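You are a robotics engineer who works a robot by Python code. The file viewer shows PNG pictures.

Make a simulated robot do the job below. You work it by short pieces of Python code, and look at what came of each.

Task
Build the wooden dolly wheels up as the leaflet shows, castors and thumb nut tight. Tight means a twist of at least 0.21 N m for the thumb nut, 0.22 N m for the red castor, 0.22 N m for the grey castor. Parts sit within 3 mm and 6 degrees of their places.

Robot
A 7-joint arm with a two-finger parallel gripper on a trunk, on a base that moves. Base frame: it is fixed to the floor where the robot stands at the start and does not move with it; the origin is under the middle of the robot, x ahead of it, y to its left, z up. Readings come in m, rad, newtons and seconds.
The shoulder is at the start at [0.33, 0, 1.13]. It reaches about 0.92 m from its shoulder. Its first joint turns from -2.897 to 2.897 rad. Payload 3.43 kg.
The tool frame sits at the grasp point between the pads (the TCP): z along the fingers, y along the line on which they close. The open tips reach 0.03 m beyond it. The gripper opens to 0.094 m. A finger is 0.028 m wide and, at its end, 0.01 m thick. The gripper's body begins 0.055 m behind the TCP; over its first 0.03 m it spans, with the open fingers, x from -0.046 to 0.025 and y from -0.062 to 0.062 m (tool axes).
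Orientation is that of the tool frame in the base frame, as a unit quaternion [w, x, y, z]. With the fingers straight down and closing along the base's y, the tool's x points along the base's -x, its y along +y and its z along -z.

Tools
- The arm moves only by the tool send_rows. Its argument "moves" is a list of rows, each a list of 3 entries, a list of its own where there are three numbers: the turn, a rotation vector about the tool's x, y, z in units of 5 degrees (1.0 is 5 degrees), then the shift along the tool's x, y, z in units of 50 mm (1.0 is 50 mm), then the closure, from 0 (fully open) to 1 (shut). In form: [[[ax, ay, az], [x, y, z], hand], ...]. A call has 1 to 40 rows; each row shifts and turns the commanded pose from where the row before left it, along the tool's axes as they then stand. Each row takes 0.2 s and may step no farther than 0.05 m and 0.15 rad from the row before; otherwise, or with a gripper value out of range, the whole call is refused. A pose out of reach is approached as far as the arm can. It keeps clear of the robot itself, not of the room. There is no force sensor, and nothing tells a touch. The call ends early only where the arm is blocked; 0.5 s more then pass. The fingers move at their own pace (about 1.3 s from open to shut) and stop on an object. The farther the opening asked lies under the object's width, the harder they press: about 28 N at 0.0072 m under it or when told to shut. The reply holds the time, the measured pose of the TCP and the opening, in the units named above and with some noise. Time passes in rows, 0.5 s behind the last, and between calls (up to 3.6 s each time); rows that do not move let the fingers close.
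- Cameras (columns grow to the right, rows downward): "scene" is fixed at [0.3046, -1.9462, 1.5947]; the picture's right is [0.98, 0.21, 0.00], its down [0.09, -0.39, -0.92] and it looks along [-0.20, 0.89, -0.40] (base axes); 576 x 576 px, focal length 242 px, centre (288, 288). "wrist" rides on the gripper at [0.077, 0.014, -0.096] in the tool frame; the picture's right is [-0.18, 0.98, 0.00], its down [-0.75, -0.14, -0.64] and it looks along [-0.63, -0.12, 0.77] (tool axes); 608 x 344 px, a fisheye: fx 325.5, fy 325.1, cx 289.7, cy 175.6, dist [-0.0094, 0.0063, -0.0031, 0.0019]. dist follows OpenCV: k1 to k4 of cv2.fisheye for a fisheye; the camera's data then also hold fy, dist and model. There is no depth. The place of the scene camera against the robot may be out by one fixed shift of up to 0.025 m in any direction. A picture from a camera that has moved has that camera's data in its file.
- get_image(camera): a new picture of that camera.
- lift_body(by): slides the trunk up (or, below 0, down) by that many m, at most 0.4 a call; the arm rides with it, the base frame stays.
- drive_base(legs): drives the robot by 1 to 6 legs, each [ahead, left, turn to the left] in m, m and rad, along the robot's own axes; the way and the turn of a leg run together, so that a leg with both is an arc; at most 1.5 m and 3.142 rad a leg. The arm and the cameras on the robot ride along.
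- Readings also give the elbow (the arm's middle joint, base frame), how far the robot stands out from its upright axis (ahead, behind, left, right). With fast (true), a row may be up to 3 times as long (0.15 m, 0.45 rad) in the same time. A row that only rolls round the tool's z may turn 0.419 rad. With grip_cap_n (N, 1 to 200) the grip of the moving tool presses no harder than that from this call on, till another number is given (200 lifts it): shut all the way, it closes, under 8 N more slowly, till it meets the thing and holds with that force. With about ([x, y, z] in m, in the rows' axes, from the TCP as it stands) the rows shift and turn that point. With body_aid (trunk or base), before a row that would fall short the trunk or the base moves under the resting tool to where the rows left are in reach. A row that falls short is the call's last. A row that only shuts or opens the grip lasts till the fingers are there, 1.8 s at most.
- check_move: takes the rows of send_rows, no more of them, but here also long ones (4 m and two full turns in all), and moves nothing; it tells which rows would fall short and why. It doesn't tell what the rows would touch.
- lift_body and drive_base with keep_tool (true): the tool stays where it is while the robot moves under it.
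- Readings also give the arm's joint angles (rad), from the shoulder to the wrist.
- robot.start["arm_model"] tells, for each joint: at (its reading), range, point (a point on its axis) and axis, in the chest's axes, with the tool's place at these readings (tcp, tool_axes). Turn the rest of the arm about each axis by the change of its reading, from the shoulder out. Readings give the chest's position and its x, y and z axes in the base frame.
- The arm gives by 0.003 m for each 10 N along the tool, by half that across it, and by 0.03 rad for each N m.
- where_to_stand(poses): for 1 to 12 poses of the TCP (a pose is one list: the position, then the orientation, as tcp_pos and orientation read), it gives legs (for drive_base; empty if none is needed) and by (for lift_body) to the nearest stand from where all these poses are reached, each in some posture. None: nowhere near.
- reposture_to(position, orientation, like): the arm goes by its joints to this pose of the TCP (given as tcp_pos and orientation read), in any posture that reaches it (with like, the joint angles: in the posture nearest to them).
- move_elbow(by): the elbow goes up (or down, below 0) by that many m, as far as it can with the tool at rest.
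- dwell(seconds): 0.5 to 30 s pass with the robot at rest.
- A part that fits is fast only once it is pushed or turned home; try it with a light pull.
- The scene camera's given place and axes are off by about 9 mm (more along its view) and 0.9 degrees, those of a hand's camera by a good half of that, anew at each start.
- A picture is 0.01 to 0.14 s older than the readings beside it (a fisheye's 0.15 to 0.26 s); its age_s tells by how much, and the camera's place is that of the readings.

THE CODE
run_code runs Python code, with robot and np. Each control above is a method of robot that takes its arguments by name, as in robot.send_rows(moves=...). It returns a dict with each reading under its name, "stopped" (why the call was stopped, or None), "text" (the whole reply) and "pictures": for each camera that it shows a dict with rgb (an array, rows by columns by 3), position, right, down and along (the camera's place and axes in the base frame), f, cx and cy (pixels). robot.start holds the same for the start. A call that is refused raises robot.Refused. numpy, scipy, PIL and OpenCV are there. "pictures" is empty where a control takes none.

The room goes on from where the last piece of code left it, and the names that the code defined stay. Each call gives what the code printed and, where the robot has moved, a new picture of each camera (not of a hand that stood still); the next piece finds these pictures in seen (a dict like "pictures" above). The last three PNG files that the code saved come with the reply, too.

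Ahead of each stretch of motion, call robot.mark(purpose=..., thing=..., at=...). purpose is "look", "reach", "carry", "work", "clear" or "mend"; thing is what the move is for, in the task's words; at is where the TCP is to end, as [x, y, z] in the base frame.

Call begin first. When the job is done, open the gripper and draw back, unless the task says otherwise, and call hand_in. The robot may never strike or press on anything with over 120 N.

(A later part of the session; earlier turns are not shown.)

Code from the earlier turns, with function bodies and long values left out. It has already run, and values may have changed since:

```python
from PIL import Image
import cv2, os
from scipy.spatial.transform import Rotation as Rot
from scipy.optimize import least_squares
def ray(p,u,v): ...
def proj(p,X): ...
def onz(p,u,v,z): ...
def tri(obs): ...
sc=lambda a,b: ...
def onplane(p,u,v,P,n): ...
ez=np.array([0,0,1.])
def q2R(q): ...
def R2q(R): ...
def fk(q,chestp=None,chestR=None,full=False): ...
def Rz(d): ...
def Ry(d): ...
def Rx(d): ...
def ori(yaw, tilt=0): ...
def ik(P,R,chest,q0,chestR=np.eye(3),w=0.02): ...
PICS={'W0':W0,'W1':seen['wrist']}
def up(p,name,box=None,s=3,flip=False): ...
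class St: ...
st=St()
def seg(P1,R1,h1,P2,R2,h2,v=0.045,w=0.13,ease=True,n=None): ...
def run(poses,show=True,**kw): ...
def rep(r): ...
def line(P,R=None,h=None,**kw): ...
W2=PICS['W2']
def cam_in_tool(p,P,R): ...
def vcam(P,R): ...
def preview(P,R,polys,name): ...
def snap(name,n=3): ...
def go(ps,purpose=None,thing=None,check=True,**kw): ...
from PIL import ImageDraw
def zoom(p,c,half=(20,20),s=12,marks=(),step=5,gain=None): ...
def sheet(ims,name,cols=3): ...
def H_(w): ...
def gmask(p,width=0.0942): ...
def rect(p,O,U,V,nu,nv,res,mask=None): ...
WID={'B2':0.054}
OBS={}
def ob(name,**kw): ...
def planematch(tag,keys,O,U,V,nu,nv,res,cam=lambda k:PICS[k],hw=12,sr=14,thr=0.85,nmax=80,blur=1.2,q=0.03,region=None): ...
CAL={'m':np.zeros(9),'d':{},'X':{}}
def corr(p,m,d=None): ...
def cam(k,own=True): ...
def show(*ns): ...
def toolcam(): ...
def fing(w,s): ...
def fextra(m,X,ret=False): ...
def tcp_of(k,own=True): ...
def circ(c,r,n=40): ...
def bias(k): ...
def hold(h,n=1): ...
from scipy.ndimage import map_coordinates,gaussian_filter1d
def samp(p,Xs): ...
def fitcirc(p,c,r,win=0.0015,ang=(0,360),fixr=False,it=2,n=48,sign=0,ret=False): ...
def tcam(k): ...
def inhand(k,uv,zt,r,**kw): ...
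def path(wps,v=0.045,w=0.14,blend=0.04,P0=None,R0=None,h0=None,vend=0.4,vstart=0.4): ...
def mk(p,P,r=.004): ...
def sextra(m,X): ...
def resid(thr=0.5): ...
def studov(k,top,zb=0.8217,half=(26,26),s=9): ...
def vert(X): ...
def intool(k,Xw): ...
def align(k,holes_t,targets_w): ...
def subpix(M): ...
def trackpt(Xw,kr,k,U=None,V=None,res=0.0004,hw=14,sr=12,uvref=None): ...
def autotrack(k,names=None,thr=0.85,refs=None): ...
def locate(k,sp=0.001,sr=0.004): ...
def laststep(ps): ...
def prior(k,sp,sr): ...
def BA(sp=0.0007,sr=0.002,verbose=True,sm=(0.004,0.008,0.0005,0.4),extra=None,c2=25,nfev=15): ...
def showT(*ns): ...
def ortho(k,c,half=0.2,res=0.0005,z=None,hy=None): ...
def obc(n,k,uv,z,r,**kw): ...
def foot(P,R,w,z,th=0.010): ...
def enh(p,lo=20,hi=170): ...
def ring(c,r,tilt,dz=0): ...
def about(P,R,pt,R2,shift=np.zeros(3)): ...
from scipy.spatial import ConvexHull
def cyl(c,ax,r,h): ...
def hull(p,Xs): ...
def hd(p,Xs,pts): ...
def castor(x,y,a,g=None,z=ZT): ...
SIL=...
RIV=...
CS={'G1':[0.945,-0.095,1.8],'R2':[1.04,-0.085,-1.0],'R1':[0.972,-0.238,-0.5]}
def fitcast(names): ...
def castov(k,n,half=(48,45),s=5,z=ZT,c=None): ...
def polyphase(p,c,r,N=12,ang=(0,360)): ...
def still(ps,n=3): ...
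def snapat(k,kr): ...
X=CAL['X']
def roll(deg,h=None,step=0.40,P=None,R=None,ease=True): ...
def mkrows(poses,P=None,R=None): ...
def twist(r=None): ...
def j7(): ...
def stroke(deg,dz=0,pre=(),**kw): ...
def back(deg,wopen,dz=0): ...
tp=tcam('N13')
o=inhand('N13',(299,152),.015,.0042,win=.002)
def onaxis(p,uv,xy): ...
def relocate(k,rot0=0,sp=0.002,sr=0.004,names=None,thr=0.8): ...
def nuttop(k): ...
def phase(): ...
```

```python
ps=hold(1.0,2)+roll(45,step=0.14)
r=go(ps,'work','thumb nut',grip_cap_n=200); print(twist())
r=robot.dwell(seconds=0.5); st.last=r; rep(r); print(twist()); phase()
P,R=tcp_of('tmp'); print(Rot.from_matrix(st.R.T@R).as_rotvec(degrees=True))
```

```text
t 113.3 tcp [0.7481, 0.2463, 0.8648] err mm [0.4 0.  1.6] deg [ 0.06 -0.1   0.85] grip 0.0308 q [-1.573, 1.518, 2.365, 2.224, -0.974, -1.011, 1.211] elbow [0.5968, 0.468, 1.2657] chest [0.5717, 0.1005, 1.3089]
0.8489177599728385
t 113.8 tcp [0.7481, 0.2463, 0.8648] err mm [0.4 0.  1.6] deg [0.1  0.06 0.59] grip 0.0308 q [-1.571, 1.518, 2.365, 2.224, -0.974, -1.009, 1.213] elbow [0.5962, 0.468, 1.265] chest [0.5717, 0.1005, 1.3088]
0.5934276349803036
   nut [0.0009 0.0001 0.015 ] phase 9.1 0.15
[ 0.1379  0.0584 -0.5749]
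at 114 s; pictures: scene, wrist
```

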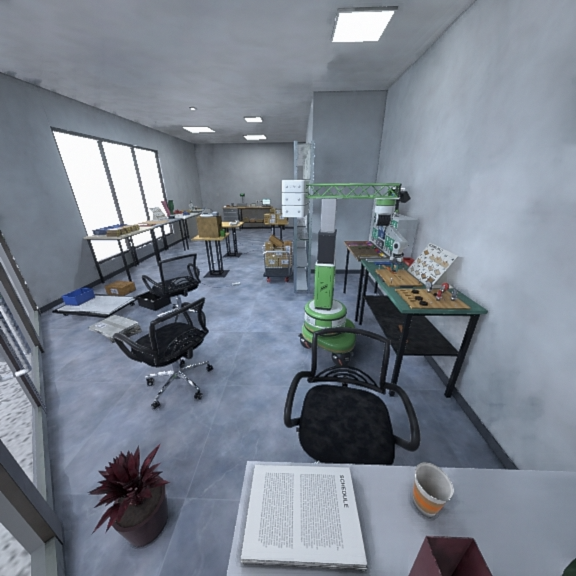

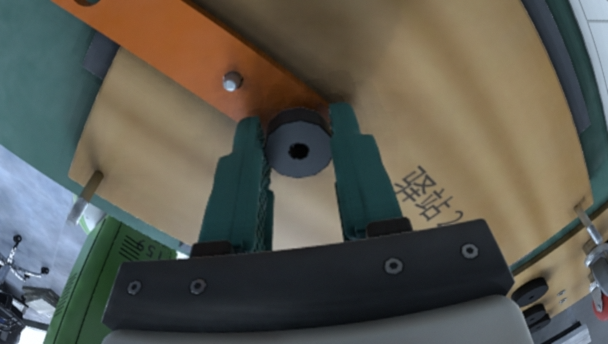

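```python
ZD=0.8222
X=CAL['X']; SC=np.mean([X[n+'top'] for n in('NR','FR','FL','NL')],0); SC[2]=ZD
uu=X['FRtop']-X['NRtop']+X['FLtop']-X['NLtop']; vv=X['NLtop']-X['NRtop']+X['FLtop']-X['FRtop']
DY=(np.degrees(np.arctan2(uu[1],uu[0]))*.32+(np.degrees(np.arctan2(vv[1],vv[0]))-90)*.68); print(DY,np.degrees(np.arctan2(uu[1],uu[0])),np.degrees(np.arctan2(vv[1],vv[0]))-90)
ex=Rz(DY)@[1,0,0]; ey=Rz(DY)@[0,1,0]; TB=np.stack([ex,ey,ez])
def D(a,b,z=ZD): return np.r_[(SC+a*ex+b*ey)[:2],z]
def edgepts(p,A,B,mask,n=30,win=4,gmin=6):
    S=A+(B-A)*np.linspace(0.02,0.98,n)[:,None]; ok=((S-p['position'])@p['along'])>0.02; S=S[ok]
    if not len(S): return []
    uv=proj(p,S); t=proj(p,S+(B-A)*1e-3)-uv; t/=np.linalg.norm(t,axis=1,keepdims=True); nn=np.c_[-t[:,1],t[:,0]]
    a=p['rgb'].astype(float); out=[]; s=np.arange(-win,win+.01,.25)
    for Xs,u,tg,nv in zip(S,uv,t,nn):
        if not(6<u[0]<601 and 6<u[1]<338) or not all(mask[int(q[1]),int(q[0])] for q in (u,u+4*nv,u-4*nv)): continue
        Q=u+s[:,None,None]*nv+np.arange(-2,3)[None,:,None]*tg
        v=np.stack([map_coordinates(a[...,c],[Q[...,1],Q[...,0]],order=1,mode='nearest') for c in range(3)],-1).mean(1)
        g=np.linalg.norm(gaussian_filter1d(v,3,axis=0,order=1,mode='nearest'),axis=1)*4; j=g.argmax()
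        if j in(0,len(s)-1) or g[j]<gmin: continue
        dj=(g[j-1]-g[j+1])/(2*(g[j-1]-2*g[j]+g[j+1])); out.append((Xs,u+(s[j]+dj*.25)*nv,nv))
    return out
EDG={'N':(D(-.13,-.18),D(-.13,.18)),'F':(D(.13,-.18),D(.13,.18)),'L':(D(-.13,.18),D(.13,.18)),'R':(D(-.13,-.18),D(.13,-.18))}
for k in ['B1','B2','B4','B6','C4','N4','N5','W2','W1']:
    p=cam(k); m=gmask(p,WID.get(k,.0942)); s=k+' '
    for n,(A,B) in EDG.items():
        E=edgepts(p,A,B,m,40)
        if len(E)>3:
            Q=np.array([TB@(onz(p,*u,ZD)-SC) for _,u,_ in E]); c=Q[:,0 if n in'NF' else 1]*1e3; s+=f'{n}:{np.median(c):.2f}({len(E)},{np.median(abs(c-np.median(c))):.2f}) '
    print(s)
for n in('NR','FR','FL','NL'): print(n,(TB@(X[n+'top']-SC)*1e3).round(2))
```

```text
11.051358876721405 11.083196958378275 11.036376250059348
B1 N:-132.34(21,0.09) F:129.80(23,0.08) L:181.71(21,0.26) R:-180.36(14,0.17) 
B2 F:129.87(30,0.06) L:182.04(24,0.14) 
B4 N:-129.55(10,0.05) F:129.98(15,0.13) L:179.61(18,0.09) 
B6 N:-129.64(11,0.06) F:129.28(17,0.07) L:179.60(18,0.32) 
C4 L:180.73(20,0.06) R:-179.57(20,0.07) 
N4 N:-130.21(18,0.11) F:129.96(16,0.11) L:179.34(12,0.14) 
N5 N:-129.06(20,0.09) F:129.96(13,0.09) L:179.10(18,0.16) 
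W2 F:130.27(40,0.08) R:-182.21(8,0.14) 
W1 F:129.50(29,0.09) R:-183.14(24,0.16) 
NR [-109.93 -160.23   42.18]
FR [ 109.85 -160.12   42.58]
FL [110.03 160.24  42.71]
NL [-109.95  160.11   42.42]
at 114 s; pictures: none, as the robot has not moved
```

```python
STUD={n:D(a*.110,b*.160,0.8646) for n,(a,b) in dict(NR=(-1,-1),FR=(1,-1),FL=(1,1),NL=(-1,1)).items()}
OUT={'N':-ex,'F':ex,'L':ey,'R':-ey}
GONE=set(['Ltop','tbA','h1','h2','eye','nut','w1','Pbase'])
def refine(k,held=None,sp=0.0012,sr=0.002,edges=(),viz=None,track=True,thr=0.82):
    for n in OBS: OBS[n].pop(k,None)
    CAL['d'][k]=np.zeros(6); m=gmask(PICS[k],WID.get(k,.0942))
    if held is not None:
        for hx in held: cv2.fillPoly(m,[hull(toolcam(),hx)[0].astype(np.int32)],0)
        m=cv2.erode(m,np.ones((5,5),np.uint8))
    s6=np.r_[[sp]*3,[sr]*3]; man=MAN.get(k,{})
    for it,win in enumerate((5,2.5)):
        p=cam(k); E=[]
        for n,(A,B) in EDG.items():
            if (p['position']-A)@OUT[n]<-0.01: E+=edgepts(p,A,B,m,60,win)
        for A,B in edges: E+=edgepts(p,A,B,m,30,win)
        if track and it==0: autotrack(k,[n for n in CAL['X'] if n not in GONE and (n[:4] in('leaf','deck') or n[-3:]=='top' or n[-4:]=='base')],thr=thr)
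        ns=[n for n in CAL['X'] if k in OBS[n] and n not in GONE and m[int(OBS[n][k][1]),int(OBS[n][k][0])]]
        Xs=np.array([CAL['X'][n] for n in ns]+[v[0] for v in man.values()]).reshape(-1,3); uv=np.array([OBS[n][k] for n in ns]+[v[1] for v in man.values()]).reshape(-1,2)
        EX=np.array([x[0] for x in E]).reshape(-1,3); EU=np.array([x[1] for x in E]).reshape(-1,2); EN=np.array([x[2] for x in E]).reshape(-1,2)
        def f(d):
            q=corr(PICS[k],CAL['m'],d); return np.r_[((proj(q,Xs)-uv)/0.4).ravel(),((proj(q,EX)-EU)*EN).sum(1)/0.9,d/s6]
        s=least_squares(f,CAL['d'][k],x_scale=s6,loss='soft_l1',f_scale=1.5); CAL['d'][k]=s.x
    for n in OBS: OBS[n].pop(k,None)
    cov=np.linalg.inv(s.jac.T@s.jac); np_=2*len(Xs)
    print(k,'pts',len(Xs),'med',np.median(np.abs(s.fun[:np_])*.4).round(2) if np_ else '-','edge pts',len(E),'med',np.median(np.abs(s.fun[np_:-6])*.9).round(2) if E else '-','d',(s.x[:3]*1e3).round(2),np.degrees(s.x[3:]).round(2),'sd',(np.sqrt(np.diag(cov))[:3]*1e3).round(2),'bias',(bias(k)*1e3).round(2))
    if viz:
        p=cam(k); S=3; im=Image.fromarray(p['rgb']).resize((608*S,344*S),Image.BICUBIC); d=ImageDraw.Draw(im)
        for u in EU: d.ellipse([(u[0]+.5)*S-2,(u[1]+.5)*S-2,(u[0]+.5)*S+2,(u[1]+.5)*S+2],fill='red')
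        for u in uv: d.ellipse([(u[0]+.5)*S-3,(u[1]+.5)*S-3,(u[0]+.5)*S+3,(u[1]+.5)*S+3],outline='yellow')
        for A,B in list(EDG.values())+list(edges):
            Q=np.linspace(A,B,60); Q=Q[(Q-p['position'])@p['along']>0]
            if len(Q)>1: d.line([tuple((u+.5)*S) for u in proj(p,Q)],fill='lime')
        for n,T in STUD.items():
            if (T-p['position'])@p['along']>0: d.line([tuple((u+.5)*S) for u in proj(p,circ(T,.003))],fill='lime')
        im.save(viz)
MAN={}
refine('tmp',held=[cyl(np.array([0,0,.02]),ez,.017,.014)]); WID['tmp']=0.031
q=np.array(st.last['joint angles'])
for cz in (1.31,1.36,1.41):
    print(cz,[(n,z,round(ik(np.r_[STUD[n][:2],z],ori(DY),[0.5717,0.1005,cz],q)[0][3],2)) for n in('NR','NL') for z in (0.90,0.935)],[(n,round(ik(np.r_[X[n][:2],0.84],ori(DY),[0.5717,0.1005,cz],np.array([0.2,1.17,1.7,.96,-1.3,-1.24,-1.5]))[0][3],2)) for n in('w5','d4','d3','w4')])
```

```text
tmp pts 0 med - edge pts 87 med 0.1 d [-1.04 -1.42  0.43] [-0.12 -0.05  0.08] sd [0.3  0.2  0.23] bias [ 1.14 -1.34  1.65]
1.31 [('NR', 0.9, np.float64(2.52)), ('NR', 0.935, np.float64(2.57)), ('NL', 0.9, np.float64(2.36)), ('NL', 0.935, np.float64(2.42))] [('w5', np.float64(0.48)), ('d4', np.float64(1.34)), ('d3', np.float64(1.25)), ('w4', np.float64(1.08))]
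1.36 [('NR', 0.9, np.float64(2.43)), ('NR', 0.935, np.float64(2.51)), ('NL', 0.9, np.float64(2.25)), ('NL', 0.935, np.float64(2.33))] [('w5', np.float64(0.05)), ('d4', np.float64(1.21)), ('d3', np.float64(1.13)), ('w4', np.float64(0.94))]
1.41 [('NR', 0.9, np.float64(2.28)), ('NR', 0.935, np.float64(2.38)), ('NL', 0.9, np.float64(2.13)), ('NL', 0.935, np.float64(2.22))] [('w5', np.float64(0.39)), ('d4', np.float64(1.06)), ('d3', np.float64(0.97)), ('w4', np.float64(0.75))]
at 114 s; pictures: none, as the robot has not moved
```

```python
go(hold(H_(0.042)),'clear','thumb nut',check=False,show=False)
robot.mark(purpose='clear',thing='thumb nut',at=(st.P+[0,0,0.06]).round(4).tolist())
z0=st.last['chest position'][2]; r=robot.lift_body(by=0.06); st.last=r; st.P=st.P+[0,0,r['chest position'][2]-z0]; rep(r)
up(snap('N14',2),'b.png',s=2); WID['N14']=0.042
b0=np.array([0.0015,0.0005,0.0018]); ZT=0.8094
def pickpath(c,z,yaw,w,via=(),zc=0.93,za=None):
    R=ori(yaw); G=np.r_[c[:2],z]-b0; h=H_(w)
    return path([(P,Rv,h) for P,Rv in via]+[(np.r_[G[:2],zc],R,h),(G+[0,0,0.012],R,h)],blend=0.035,vend=0.5)+[(G+[0,0,0.004],R,h),(G,R,h)]
ps=pickpath(X['d1'],ZT+0.002+0.0297,DY-90,0.068,via=[([0.81,0.05,0.935],ori(-100))],zc=0.92)
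r=go(ps+[(ps[-1][0],ps[-1][1],1.0)],'reach','black spacer')
snap('D1',2); WID['D1']=r['grip_width']
```

```text
t 115.9 tcp [0.7489, 0.2475, 0.9242] err mm [1.2 1.2 0.8] deg [ 0.16 -0.04  0.08] grip 0.0415 q [-1.573, 1.517, 2.365, 2.225, -0.974, -1.011, 1.225] elbow [0.5983, 0.4696, 1.3198] chest [0.5716, 0.1016, 1.369]
t 120.4 tcp [0.8416, -0.1358, 0.8408] err mm [1.1 1.2 1.5] deg [ 0.    0.   -0.18] grip 0.0506 q [-0.592, 0.628, 1.749, 1.737, -0.618, -1.602, 0.159] elbow [0.7685, 0.1875, 1.066] chest [0.5725, 0.1003, 1.37]
at 120 s; pictures: scene, wrist, b.png
```

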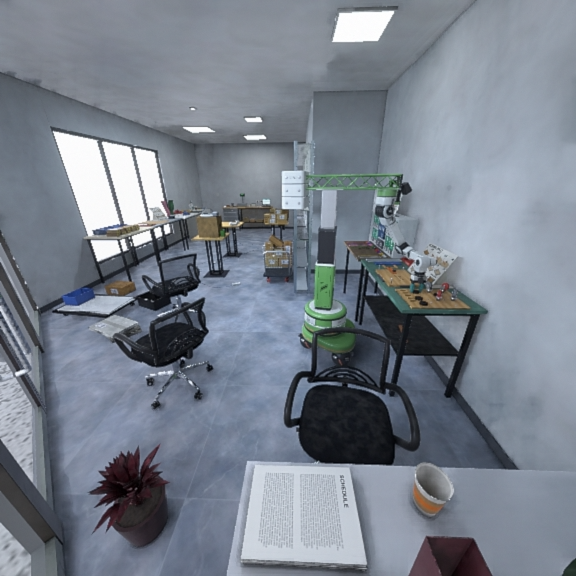

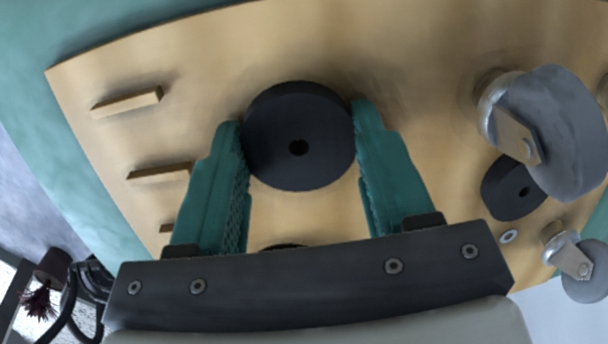

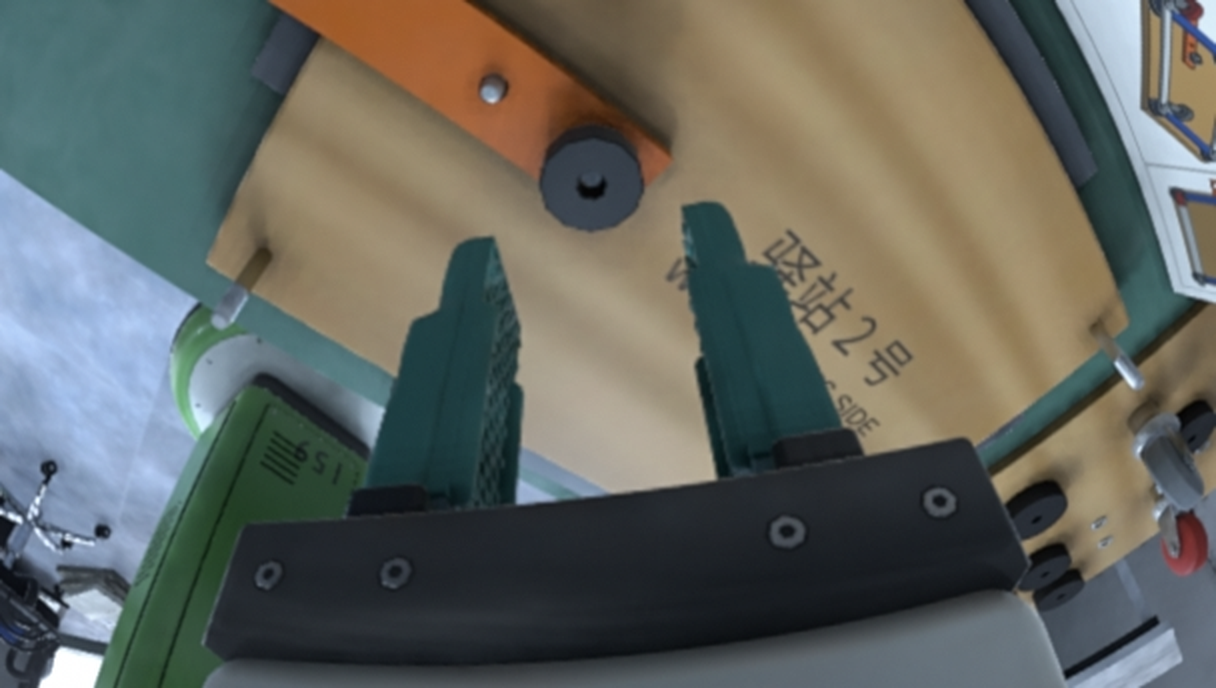

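```python
def discinhand(k,zt0=0.0177,r=0.0267):
    tp=tcam(k); h=inhand(k,(298.5,147.5),zt0,.0044,win=.002); 
    res=[]
    for zt in (zt0-.002,zt0,zt0+.002):
        h=inhand(k,(298.5,147.5),zt,.0044,win=.002); o=fitcirc(tp,h[0],r,win=.002,ang=(125,235),fixr=True); res.append((zt,h[0][0],o[0][0]-h[0][0],h[0][1]))
    res=np.array(res); return res
def hoverpath(n,zt_bottom,yaw,inh=(0,0),zc=0.935,via=(),gap=0.003,v=0.045):
    R=ori(yaw); T=STUD[n]-R@np.r_[inh,zt_bottom]+[0,0,gap]-b0
    zc=max(zc,T[2]+0.025)
    return still(path([(np.r_[st.P[:2],zc],None,None)]+[(P,Rv,None) for P,Rv in via]+[(np.r_[T[:2],zc],R,None),(T+[0,0,0.008],R,None)],blend=0.025,v=v)+[(T+[0,0,.002],R,st.h),(T,R,st.h)])
print(discinhand('D1'))
r=go(hoverpath('FR',0.0317,-50),'carry','black spacer')
snap('D2'); WID['D2']=r['grip_width']
print(discinhand('D2'))
refine('D2',held=[cyl(np.array([0,0,.025]),ez,.028,.015)],viz='a.png'); print(intool('D2',STUD['FR']))
```

```text
[[ 0.0157  0.0024  0.0006  0.0004]
 [ 0.0177  0.001   0.      0.0003]
 [ 0.0197 -0.0004 -0.0005  0.0001]]
t 123.1 tcp [0.9036, 0.0279, 0.899] err mm [0.8 1.4 1.5] deg [ 0.15  0.31 -0.05] grip 0.0506 q [-1.077, 0.77, 1.782, 1.909, -0.754, -1.677, -0.005] elbow [0.7242, 0.3062, 1.0987] chest [0.571, 0.1007, 1.3696]
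[[ 0.0157  0.0023  0.0006  0.0004]
 [ 0.0177  0.001   0.      0.0002]
 [ 0.0197 -0.0004 -0.0006  0.0001]]
D2 pts 5 med 0.24 edge pts 53 med 0.35 d [-1.45  0.09  0.31] [ 0.2  -0.04 -0.18] sd [0.32 0.27 0.4 ] bias [ 0.98 -0.22  2.63]
[-0.      0.0008  0.0355]
at 123 s; pictures: scene, wrist, a.png
```

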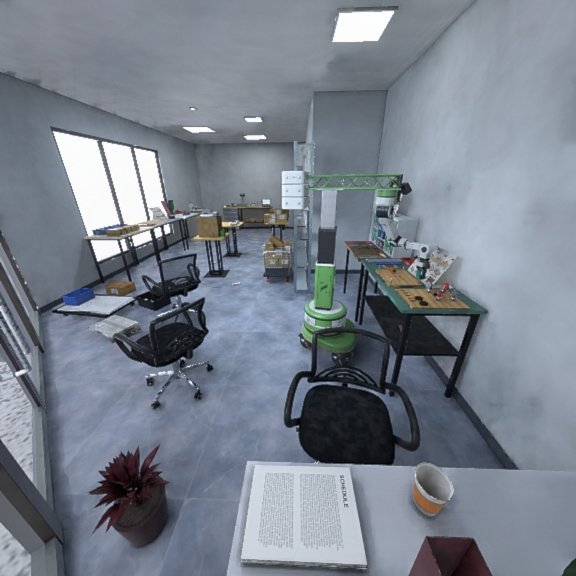

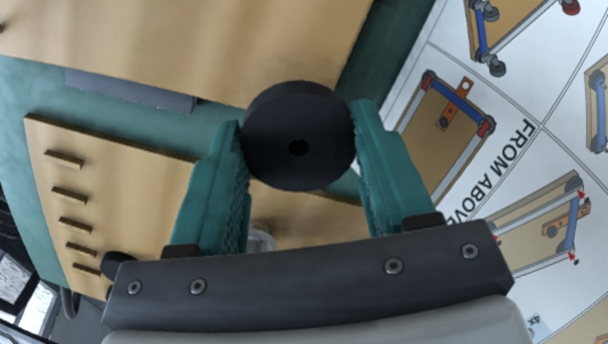

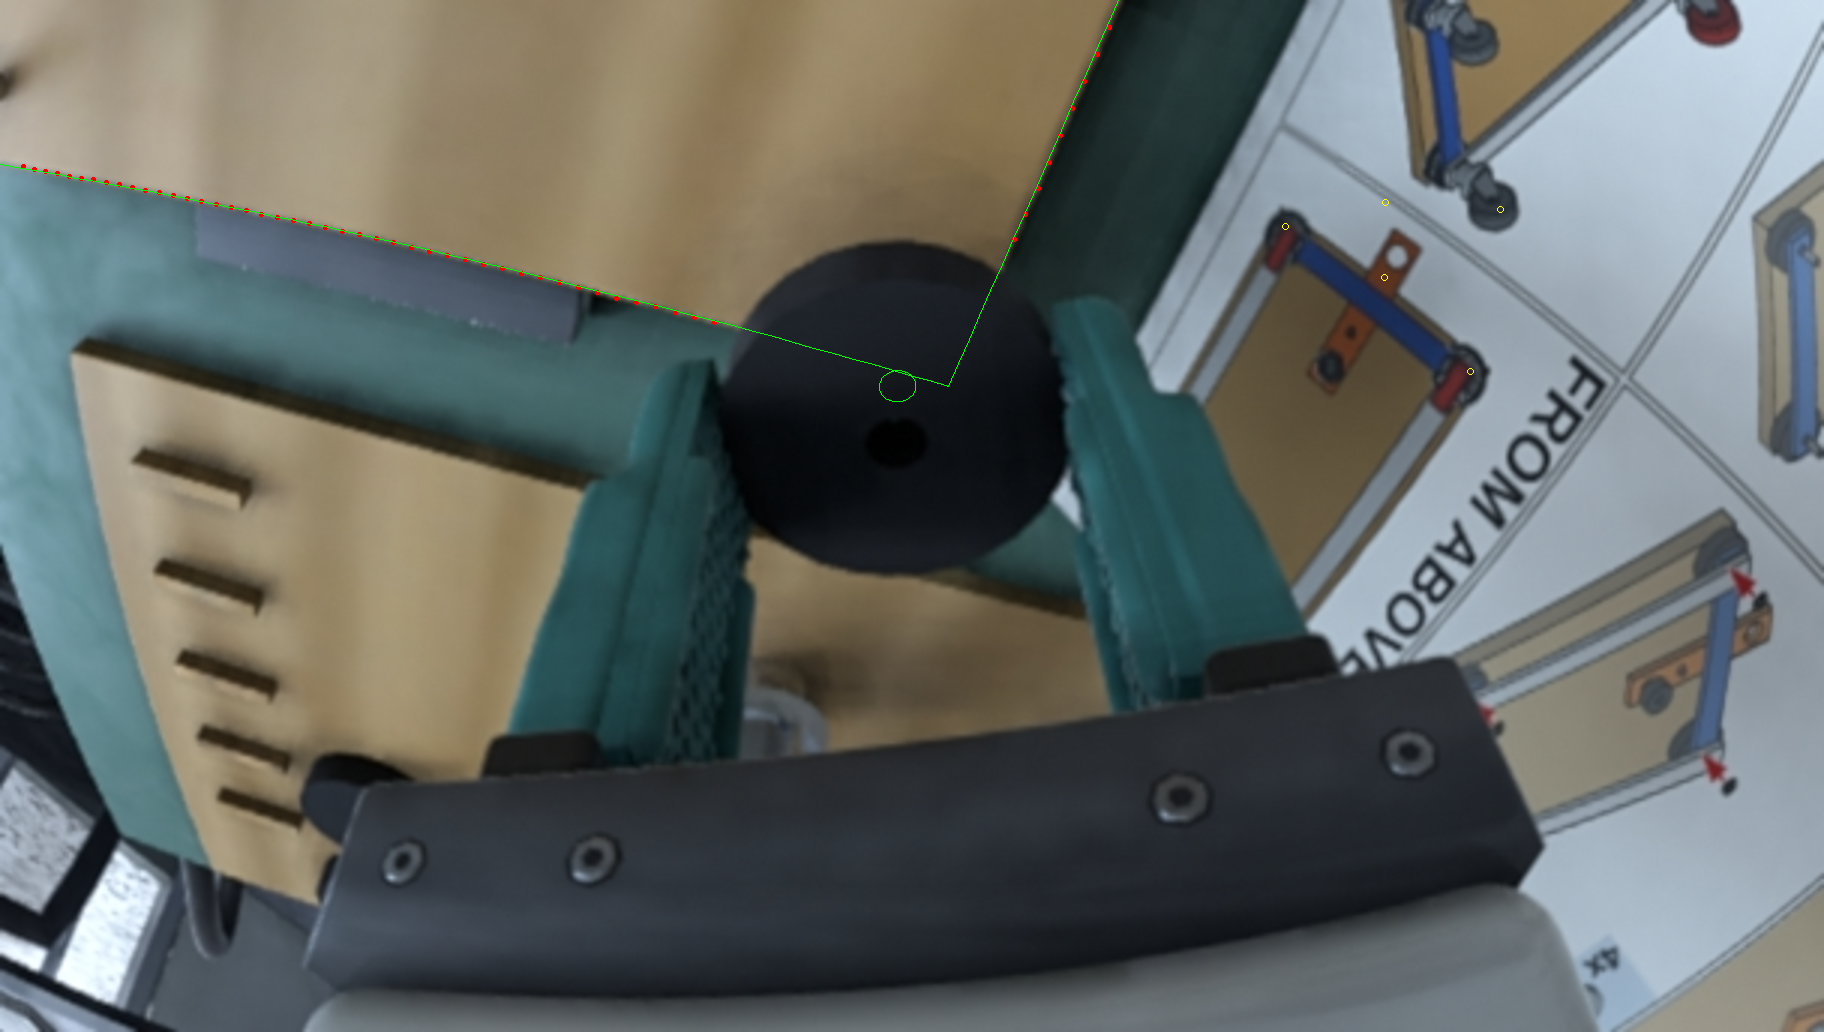

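```python
def zerr(): return st.last['tcp_pos'][2]-st.P[2]
def insert(k,pt,target,seat_z,thing,probe=0.006,over=0.0005,v=0.012,lim=0.0028):
    Pn,Rn,_=align(k,[pt],[target]); print('shift',((Pn-st.P)*1e3).round(2)); e0=(zerr()+bias(k)[2])/2; zt=Pn[2]; g=st.P[2]-zt
    zs=[zt+g*0.6,zt+g*0.1,zt-probe*0.4,zt-probe]
    r=go([(np.r_[Pn[:2],z],st.R,st.h) for z in zs],'carry',thing,check=False)
    if zerr()-e0>lim: print('BLOCKED',zerr()-e0); return False
    zend=zt-(target[2]-seat_z)-over
    r=go(line(np.r_[Pn[:2],zend],v=v),check=False); print('load mm',round((zerr()-e0)*1e3,1)); return True
ok=insert('D2',[0.001,0.0002,0.0317],STUD['FR'],ZD,'black spacer')
snap('D3',2); WID['D3']=0.05
```

```text
shift [ 1.08 -0.4  -3.84]
t 124.3 tcp [0.905, 0.0267, 0.8894] err mm [1.1 0.6 1.7] deg [ 0.15  0.31 -0.05] grip 0.0506 q [-1.079, 0.763, 1.794, 1.887, -0.742, -1.655, 0.005] elbow [0.7226, 0.3037, 1.0973] chest [0.5709, 0.1007, 1.3696]
t 125.6 tcp [0.9047, 0.0278, 0.8534] err mm [0.8 1.7 2.6] deg [ 0.15  0.31 -0.05] grip 0.0506 q [-1.093, 0.733, 1.843, 1.806, -0.7, -1.573, 0.038] elbow [0.7153, 0.2987, 1.0849] chest [0.5709, 0.1007, 1.3697]
load mm 0.6
at 126 s; pictures: scene, wrist
```

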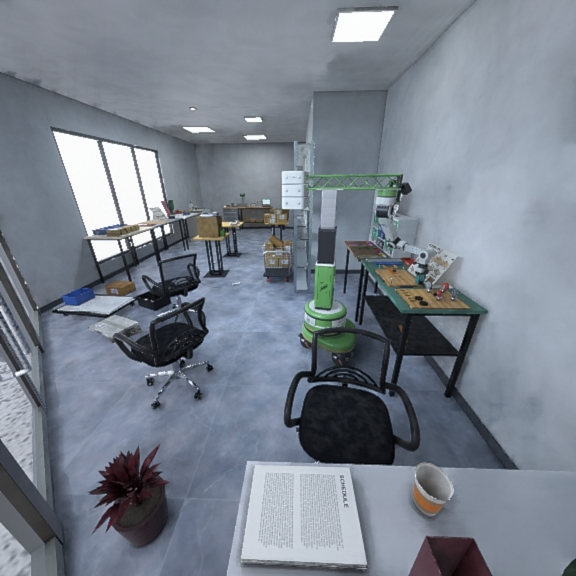

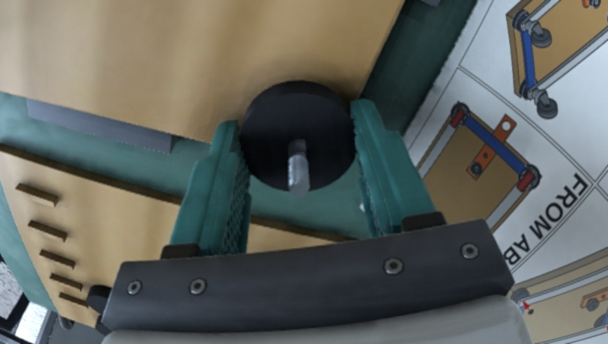

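```python
CS['G2']=[1.062,-0.235,0.0]
sheet([zoom(PICS['D1'],(570,258),(38,48),7,step=10),zoom(W2,(152,152),(30,36),8,step=10),zoom(PICS['N2'],(558,45),(50,46),6,step=10)],'a.png',3)
print(onz(cam('W2'),149,143,ZT+.02),onz(cam('D1'),560,246,ZT+.02),onz(cam('N2'),545,35,ZT+.02))
```

```text
[ 1.0694 -0.2255  0.8294] [ 1.0626 -0.2195  0.8294] [ 1.0633 -0.2246  0.8294]
at 126 s; pictures: a.png
```

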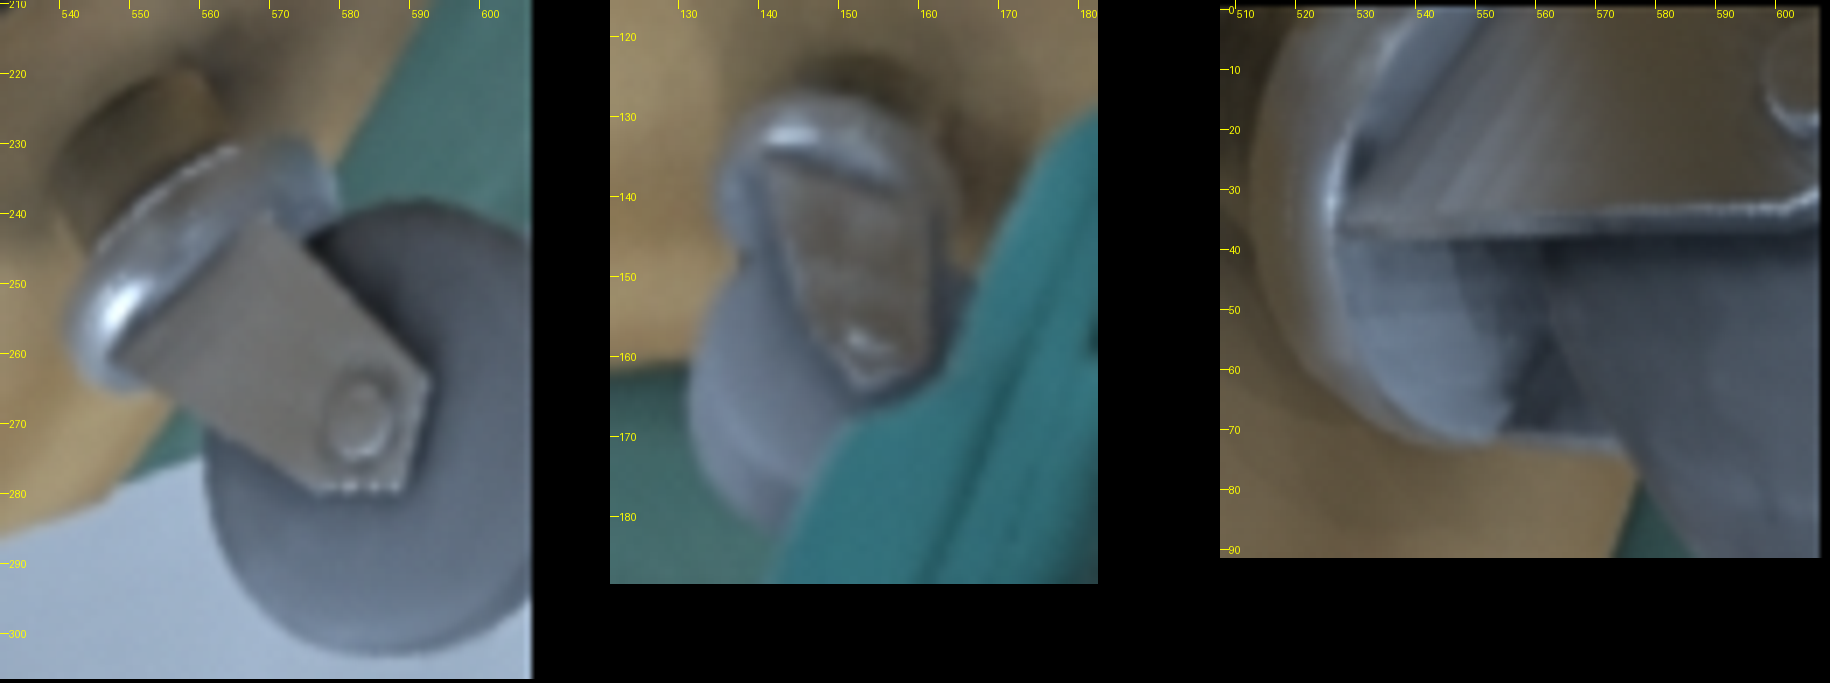

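```python
SIL+=[('G2','D1','wheel',[(560.5,276),(563,289),(572,299),(586,303),(599,301),(607,295),(590,238),(580,240),(602,240)]),('G2','D1','disc',[(541,257),(543,262),(549,265),(545,246),(555,237),(567,230),(574,229.5),(579,234)]),('G2','D1','nut',[(538.5,236),(543,227),(551,221),(558,219)]),
('G2','W2','disc',[(134.5,139),(138,130),(147,126.7),(157,130),(164,138),(137,146)]),('G2','W2','wheel',[(131,166),(133,156),(134,176),(141,182)]),('G2','N2','disc',[(512.5,25),(514,42),(520,56),(531,67),(546,73),(520,0)])]
RIV+=[('G2','D1',(582.5,269)),('G2','W2',(154,157.5)),('G2','N2',(605,11))]
CS['G2']=[1.066,-0.223,np.radians(50)]
fitcast(['G1','R2','R1','G2'])
def topview(feet,name,c=(0.98,-0.21),half=0.16,S=3000,extra=()):
    im=Image.new('RGB',(int(2*half*S),)*2,'white'); d=ImageDraw.Draw(im); f=lambda P:[((c[1]+half-p_[1])*S,(c[0]+half-p_[0])*S) for p_ in np.atleast_2d(P)]
    for n,v in CS.items():
        M=castor(*v)
        for q,col in(('disc','gray'),('wheel','red' if n[0]=='R' else 'blue')):
            h=ConvexHull(M[q][:,:2]); d.polygon(f(M[q][h.vertices]),outline=col)
        d.text(f(v[:2])[0],n,fill='black')
    for n in ('w2','w3','w4','w5','d2','d3','d4'):
        if n not in GONE: d.line(f(circ(X[n],.008 if n[0]=='w' else .0267)),fill='black'); d.text(f(X[n])[0],n,fill='black')
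    for P,R,w in feet:
        for th,col in((.010,'green'),(.022,'lightgreen')):
            for pl in foot(P,R,w,0,th): d.line(f(pl),fill=col)
        d.line(f(np.array([P+R@[x,y,0] for x,y in[(.025,.062),(.025,-.062),(-.046,-.062),(-.046,.062),(.025,.062)]])),fill='orange')
    im.save(name)
topview([(X['d4'],ori(DY-90),.066),(X['d2'],ori(DY-180),.066)],'a.png')
```

```text
{'wr': np.float64(24.8), 'ww': np.float64(14.7), 'wh': np.float64(54.3), 'tr': np.float64(12.2), 'dr': np.float64(19.5), 'd0': np.float64(16.8), 'd1': np.float64(23.5), 'nr': np.float64(12.9), 'ry': np.float64(14.4)} {'G1': (array([ 0.9416, -0.1083]), np.float64(120.4)), 'R2': (array([ 1.0406, -0.0901]), np.float64(-57.1)), 'R1': (array([ 0.9661, -0.2416]), np.float64(-113.0)), 'G2': (array([ 1.0644, -0.2214]), np.float64(73.9))} rms 0.75
at 126 s; pictures: a.png
```

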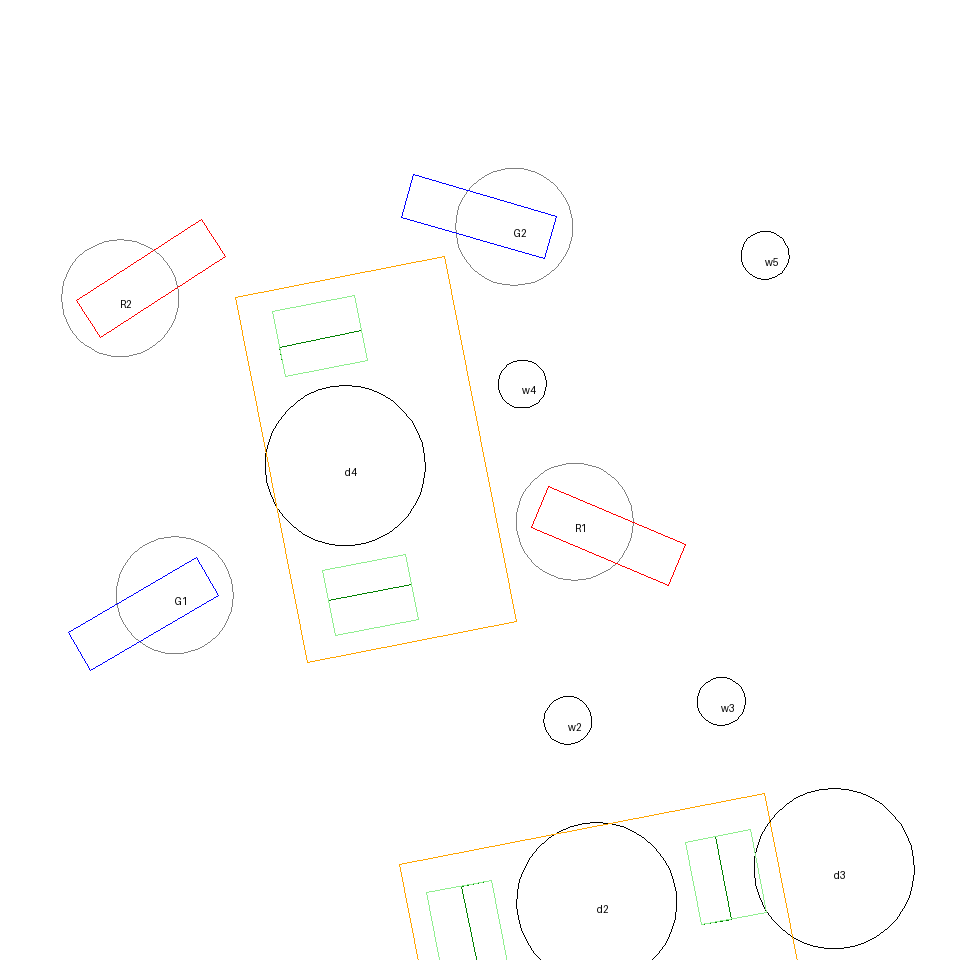

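```python
GONE|={'d1','FRbase'}
def release(w,thing): return go(hold(H_(w)),'clear',thing,check=False,show=False)
release(0.066,'black spacer')
ps=pickpath(X['d4'],ZT+0.002+0.0297,DY-90,0.066,via=[(np.r_[st.P[:2],0.945],None)],zc=0.95)
r=go(ps+[(ps[-1][0],ps[-1][1],1.0)],'reach','black spacer')
snap('D4',2); WID['D4']=r['grip_width']; print(discinhand('D4'))
```

```text
t 130.4 tcp [0.9844, -0.1657, 0.8405] err mm [ 1.1 -0.1  1.2] deg [-0.09  0.07 -0.02] grip 0.0514 q [-0.236, 0.808, 1.447, 1.236, -0.81, -1.426, 0.372] elbow [0.844, 0.1277, 1.118] chest [0.5715, 0.1001, 1.3712]
[[ 0.0157  0.0023  0.0002  0.0003]
 [ 0.0177  0.001  -0.0004  0.0001]
 [ 0.0197 -0.0004 -0.0009 -0.0001]]
at 130 s; pictures: scene, wrist
```

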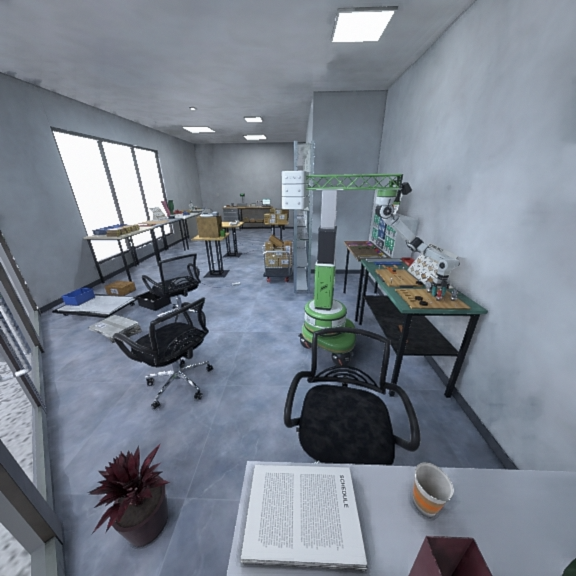

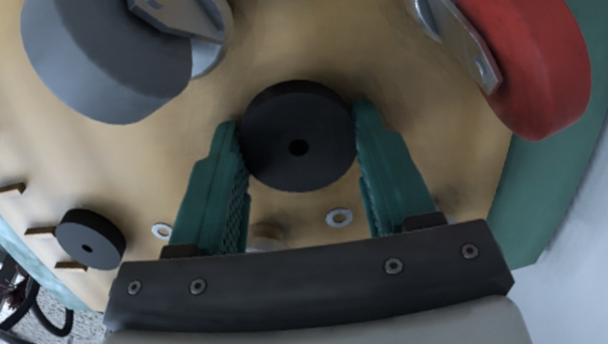

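```python
GONE|={'d4'}
r=go(hoverpath('FL',0.031,25,inh=(0.0014,0.0002),zc=0.95,via=[([0.88,0.05,0.95],ori(-35))]),'carry','black spacer')
snap('D5'); WID['D5']=r['grip_width']; print(discinhand('D5'))
DISC=[cyl(np.array([0,0,.025]),ez,.028,.015)]
refine('D5',held=DISC,viz='a.png'); print(intool('D5',STUD['FL']))
```

```text
t 135.1 tcp [0.8435, 0.3418, 0.8984] err mm [0.7 0.8 1.6] deg [0.22 0.05 0.07] grip 0.0514 q [-1.885, 0.92, 1.812, 1.824, -0.881, -1.539, -0.473] elbow [0.5185, 0.3869, 1.1379] chest [0.5711, 0.1004, 1.369]
[[ 0.0157  0.0023  0.0004  0.0003]
 [ 0.0177  0.0009 -0.0001  0.0001]
 [ 0.0197 -0.0005 -0.0007 -0.0001]]
D5 pts 15 med 0.15 edge pts 42 med 0.42 d [-1.11 -0.23 -1.24] [-0.07 -0.18  0.2 ] sd [0.34 0.24 0.48] bias [ 1.85 -0.75  0.42]
[0.0012 0.0014 0.0326]
at 135 s; pictures: scene, wrist, a.png
```

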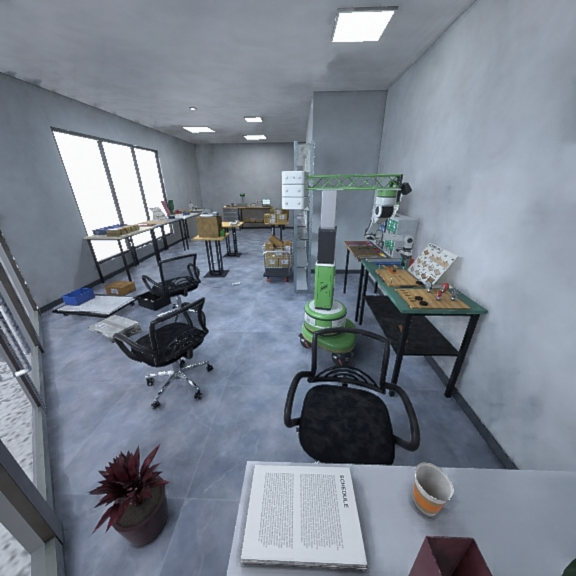

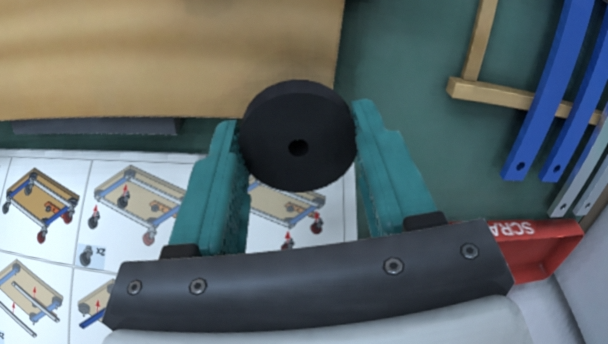

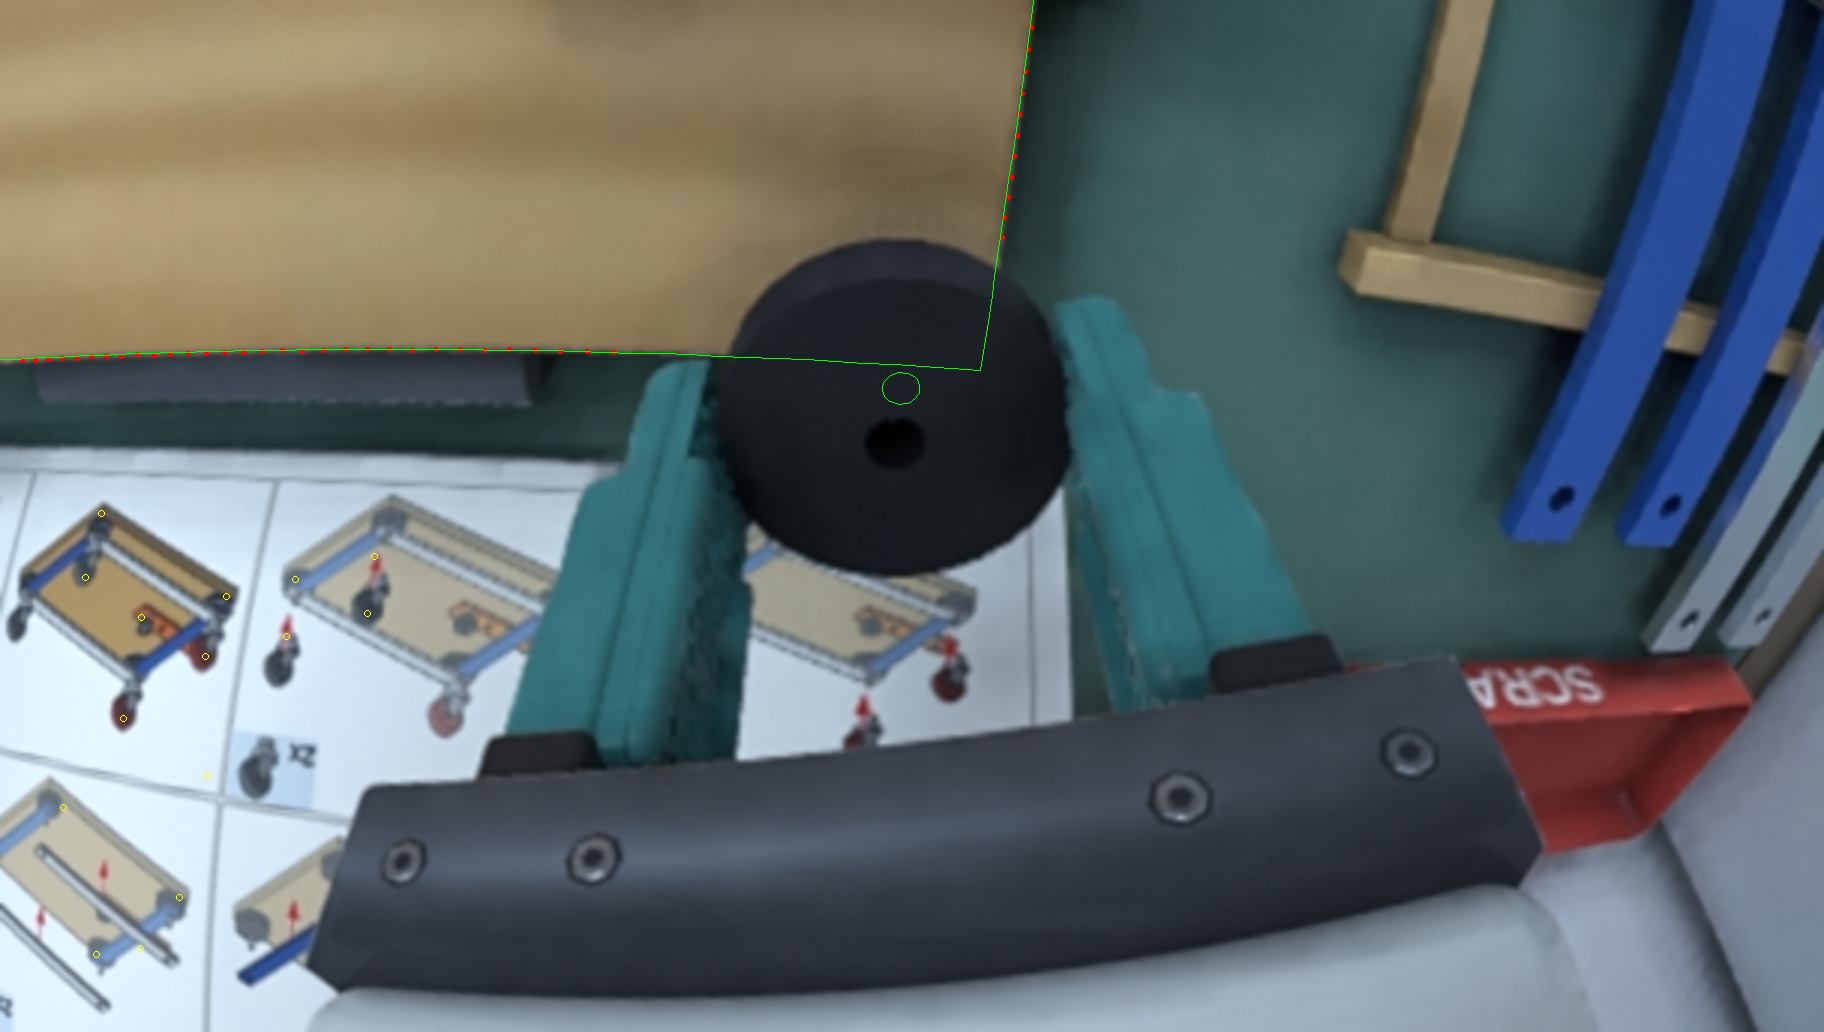

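```python
ok=insert('D5',[0.0012,0.0004,0.0313],STUD['FL'],ZD,'black spacer',over=0)
```

```text
shift [-0.47  0.94 -1.32]
t 136.3 tcp [0.8429, 0.3441, 0.8905] err mm [0.5 2.2 1. ] deg [0.22 0.05 0.07] grip 0.0514 q [-1.887, 0.913, 1.82, 1.806, -0.873, -1.525, -0.461] elbow [0.5201, 0.3864, 1.1369] chest [0.5711, 0.1004, 1.369]
t 137.7 tcp [0.8436, 0.3431, 0.8537] err mm [1.2 1.2 0.6] deg [0.22 0.05 0.07] grip 0.0514 q [-1.881, 0.881, 1.868, 1.721, -0.836, -1.443, -0.435] elbow [0.5211, 0.3772, 1.1258] chest [0.5719, 0.1007, 1.3696]
load mm -0.4
at 138 s; pictures: scene, wrist
```

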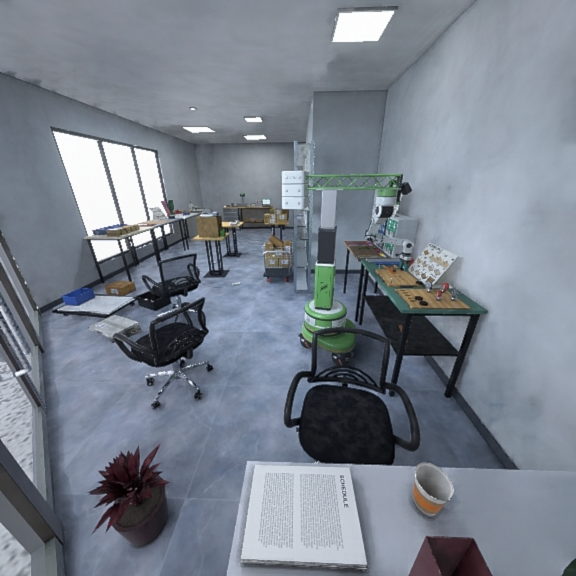

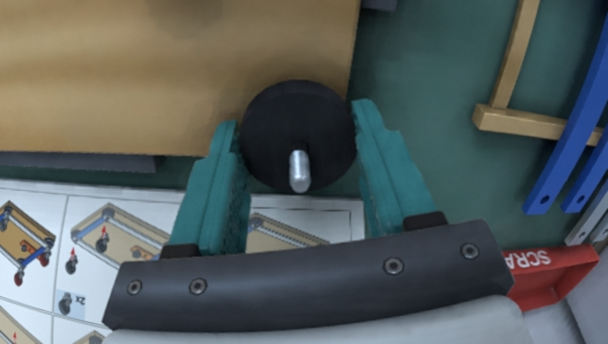

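```python
GONE|={'FLbase'}
release(0.066,'black spacer')
ps=pickpath(X['d2'],ZT+0.002+0.0297,DY,0.066,via=[(np.r_[st.P[:2],0.925],None),([0.82,0.0,0.93],ori(DY))],zc=0.92)
r=go(ps+[(ps[-1][0],ps[-1][1],1.0)],'reach','black spacer')
snap('D6',2); WID['D6']=r['grip_width']; print(discinhand('D6'))
```

```text
t 144.6 tcp [0.838, -0.2489, 0.8389] err mm [ 0.4  0.5 -0.4] deg [ 0.02 -0.23  0.08] grip 0.051 q [-0.073, 0.63, 1.424, 1.47, -0.62, -1.576, -1.513] elbow [0.7967, 0.084, 1.0763] chest [0.572, 0.1005, 1.3693]
[[ 0.0157  0.001   0.0003  0.0004]
 [ 0.0177 -0.0004 -0.0002  0.0002]
 [ 0.0197 -0.0018 -0.0007  0.0001]]
at 145 s; pictures: scene, wrist
```

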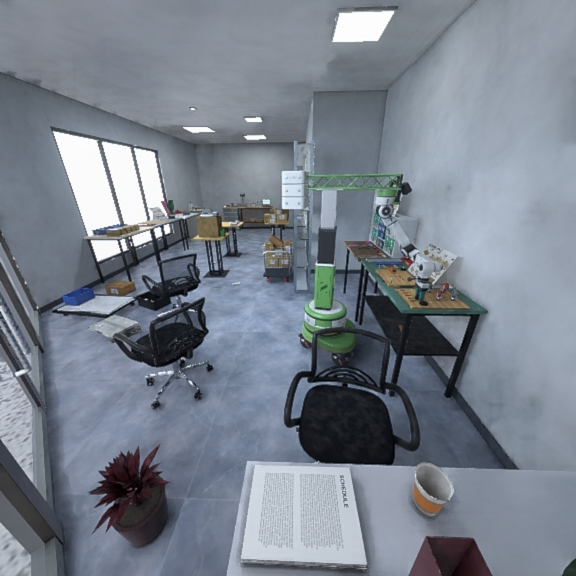

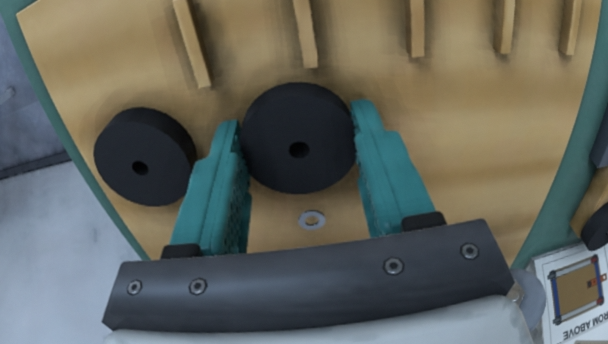

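```python
GONE|={'d2'}
r=go(hoverpath('NR',0.031,-95,inh=(0.0001,0.0003),zc=0.925),'carry','black spacer')
snap('D7'); WID['D7']=r['grip_width']; print(discinhand('D7'))
refine('D7',held=DISC,viz='a.png'); print(intool('D7',STUD['NR']))
```

```text
t 149.1 tcp [0.6877, -0.0142, 0.8976] err mm [1.1 1.6 0.8] deg [-0.08 -0.08  0.06] grip 0.051 q [-0.56, 1.148, 2.358, 2.323, -0.716, -1.379, -0.37] elbow [0.8637, 0.2521, 1.1956] chest [0.5718, 0.0992, 1.3693]
[[ 0.0157  0.0011  0.0002  0.0004]
 [ 0.0177 -0.0003 -0.0003  0.0002]
 [ 0.0197 -0.0017 -0.0008  0.    ]]
D7 pts 0 med - edge pts 48 med 0.07 d [ 0.78  0.59 -0.48] [ 0.01 -0.01 -0.02] sd [0.33 0.67 1.09] bias [2.58 0.1  1.33]
[ 0.0004 -0.0008  0.0335]
at 149 s; pictures: scene, wrist, a.png
```

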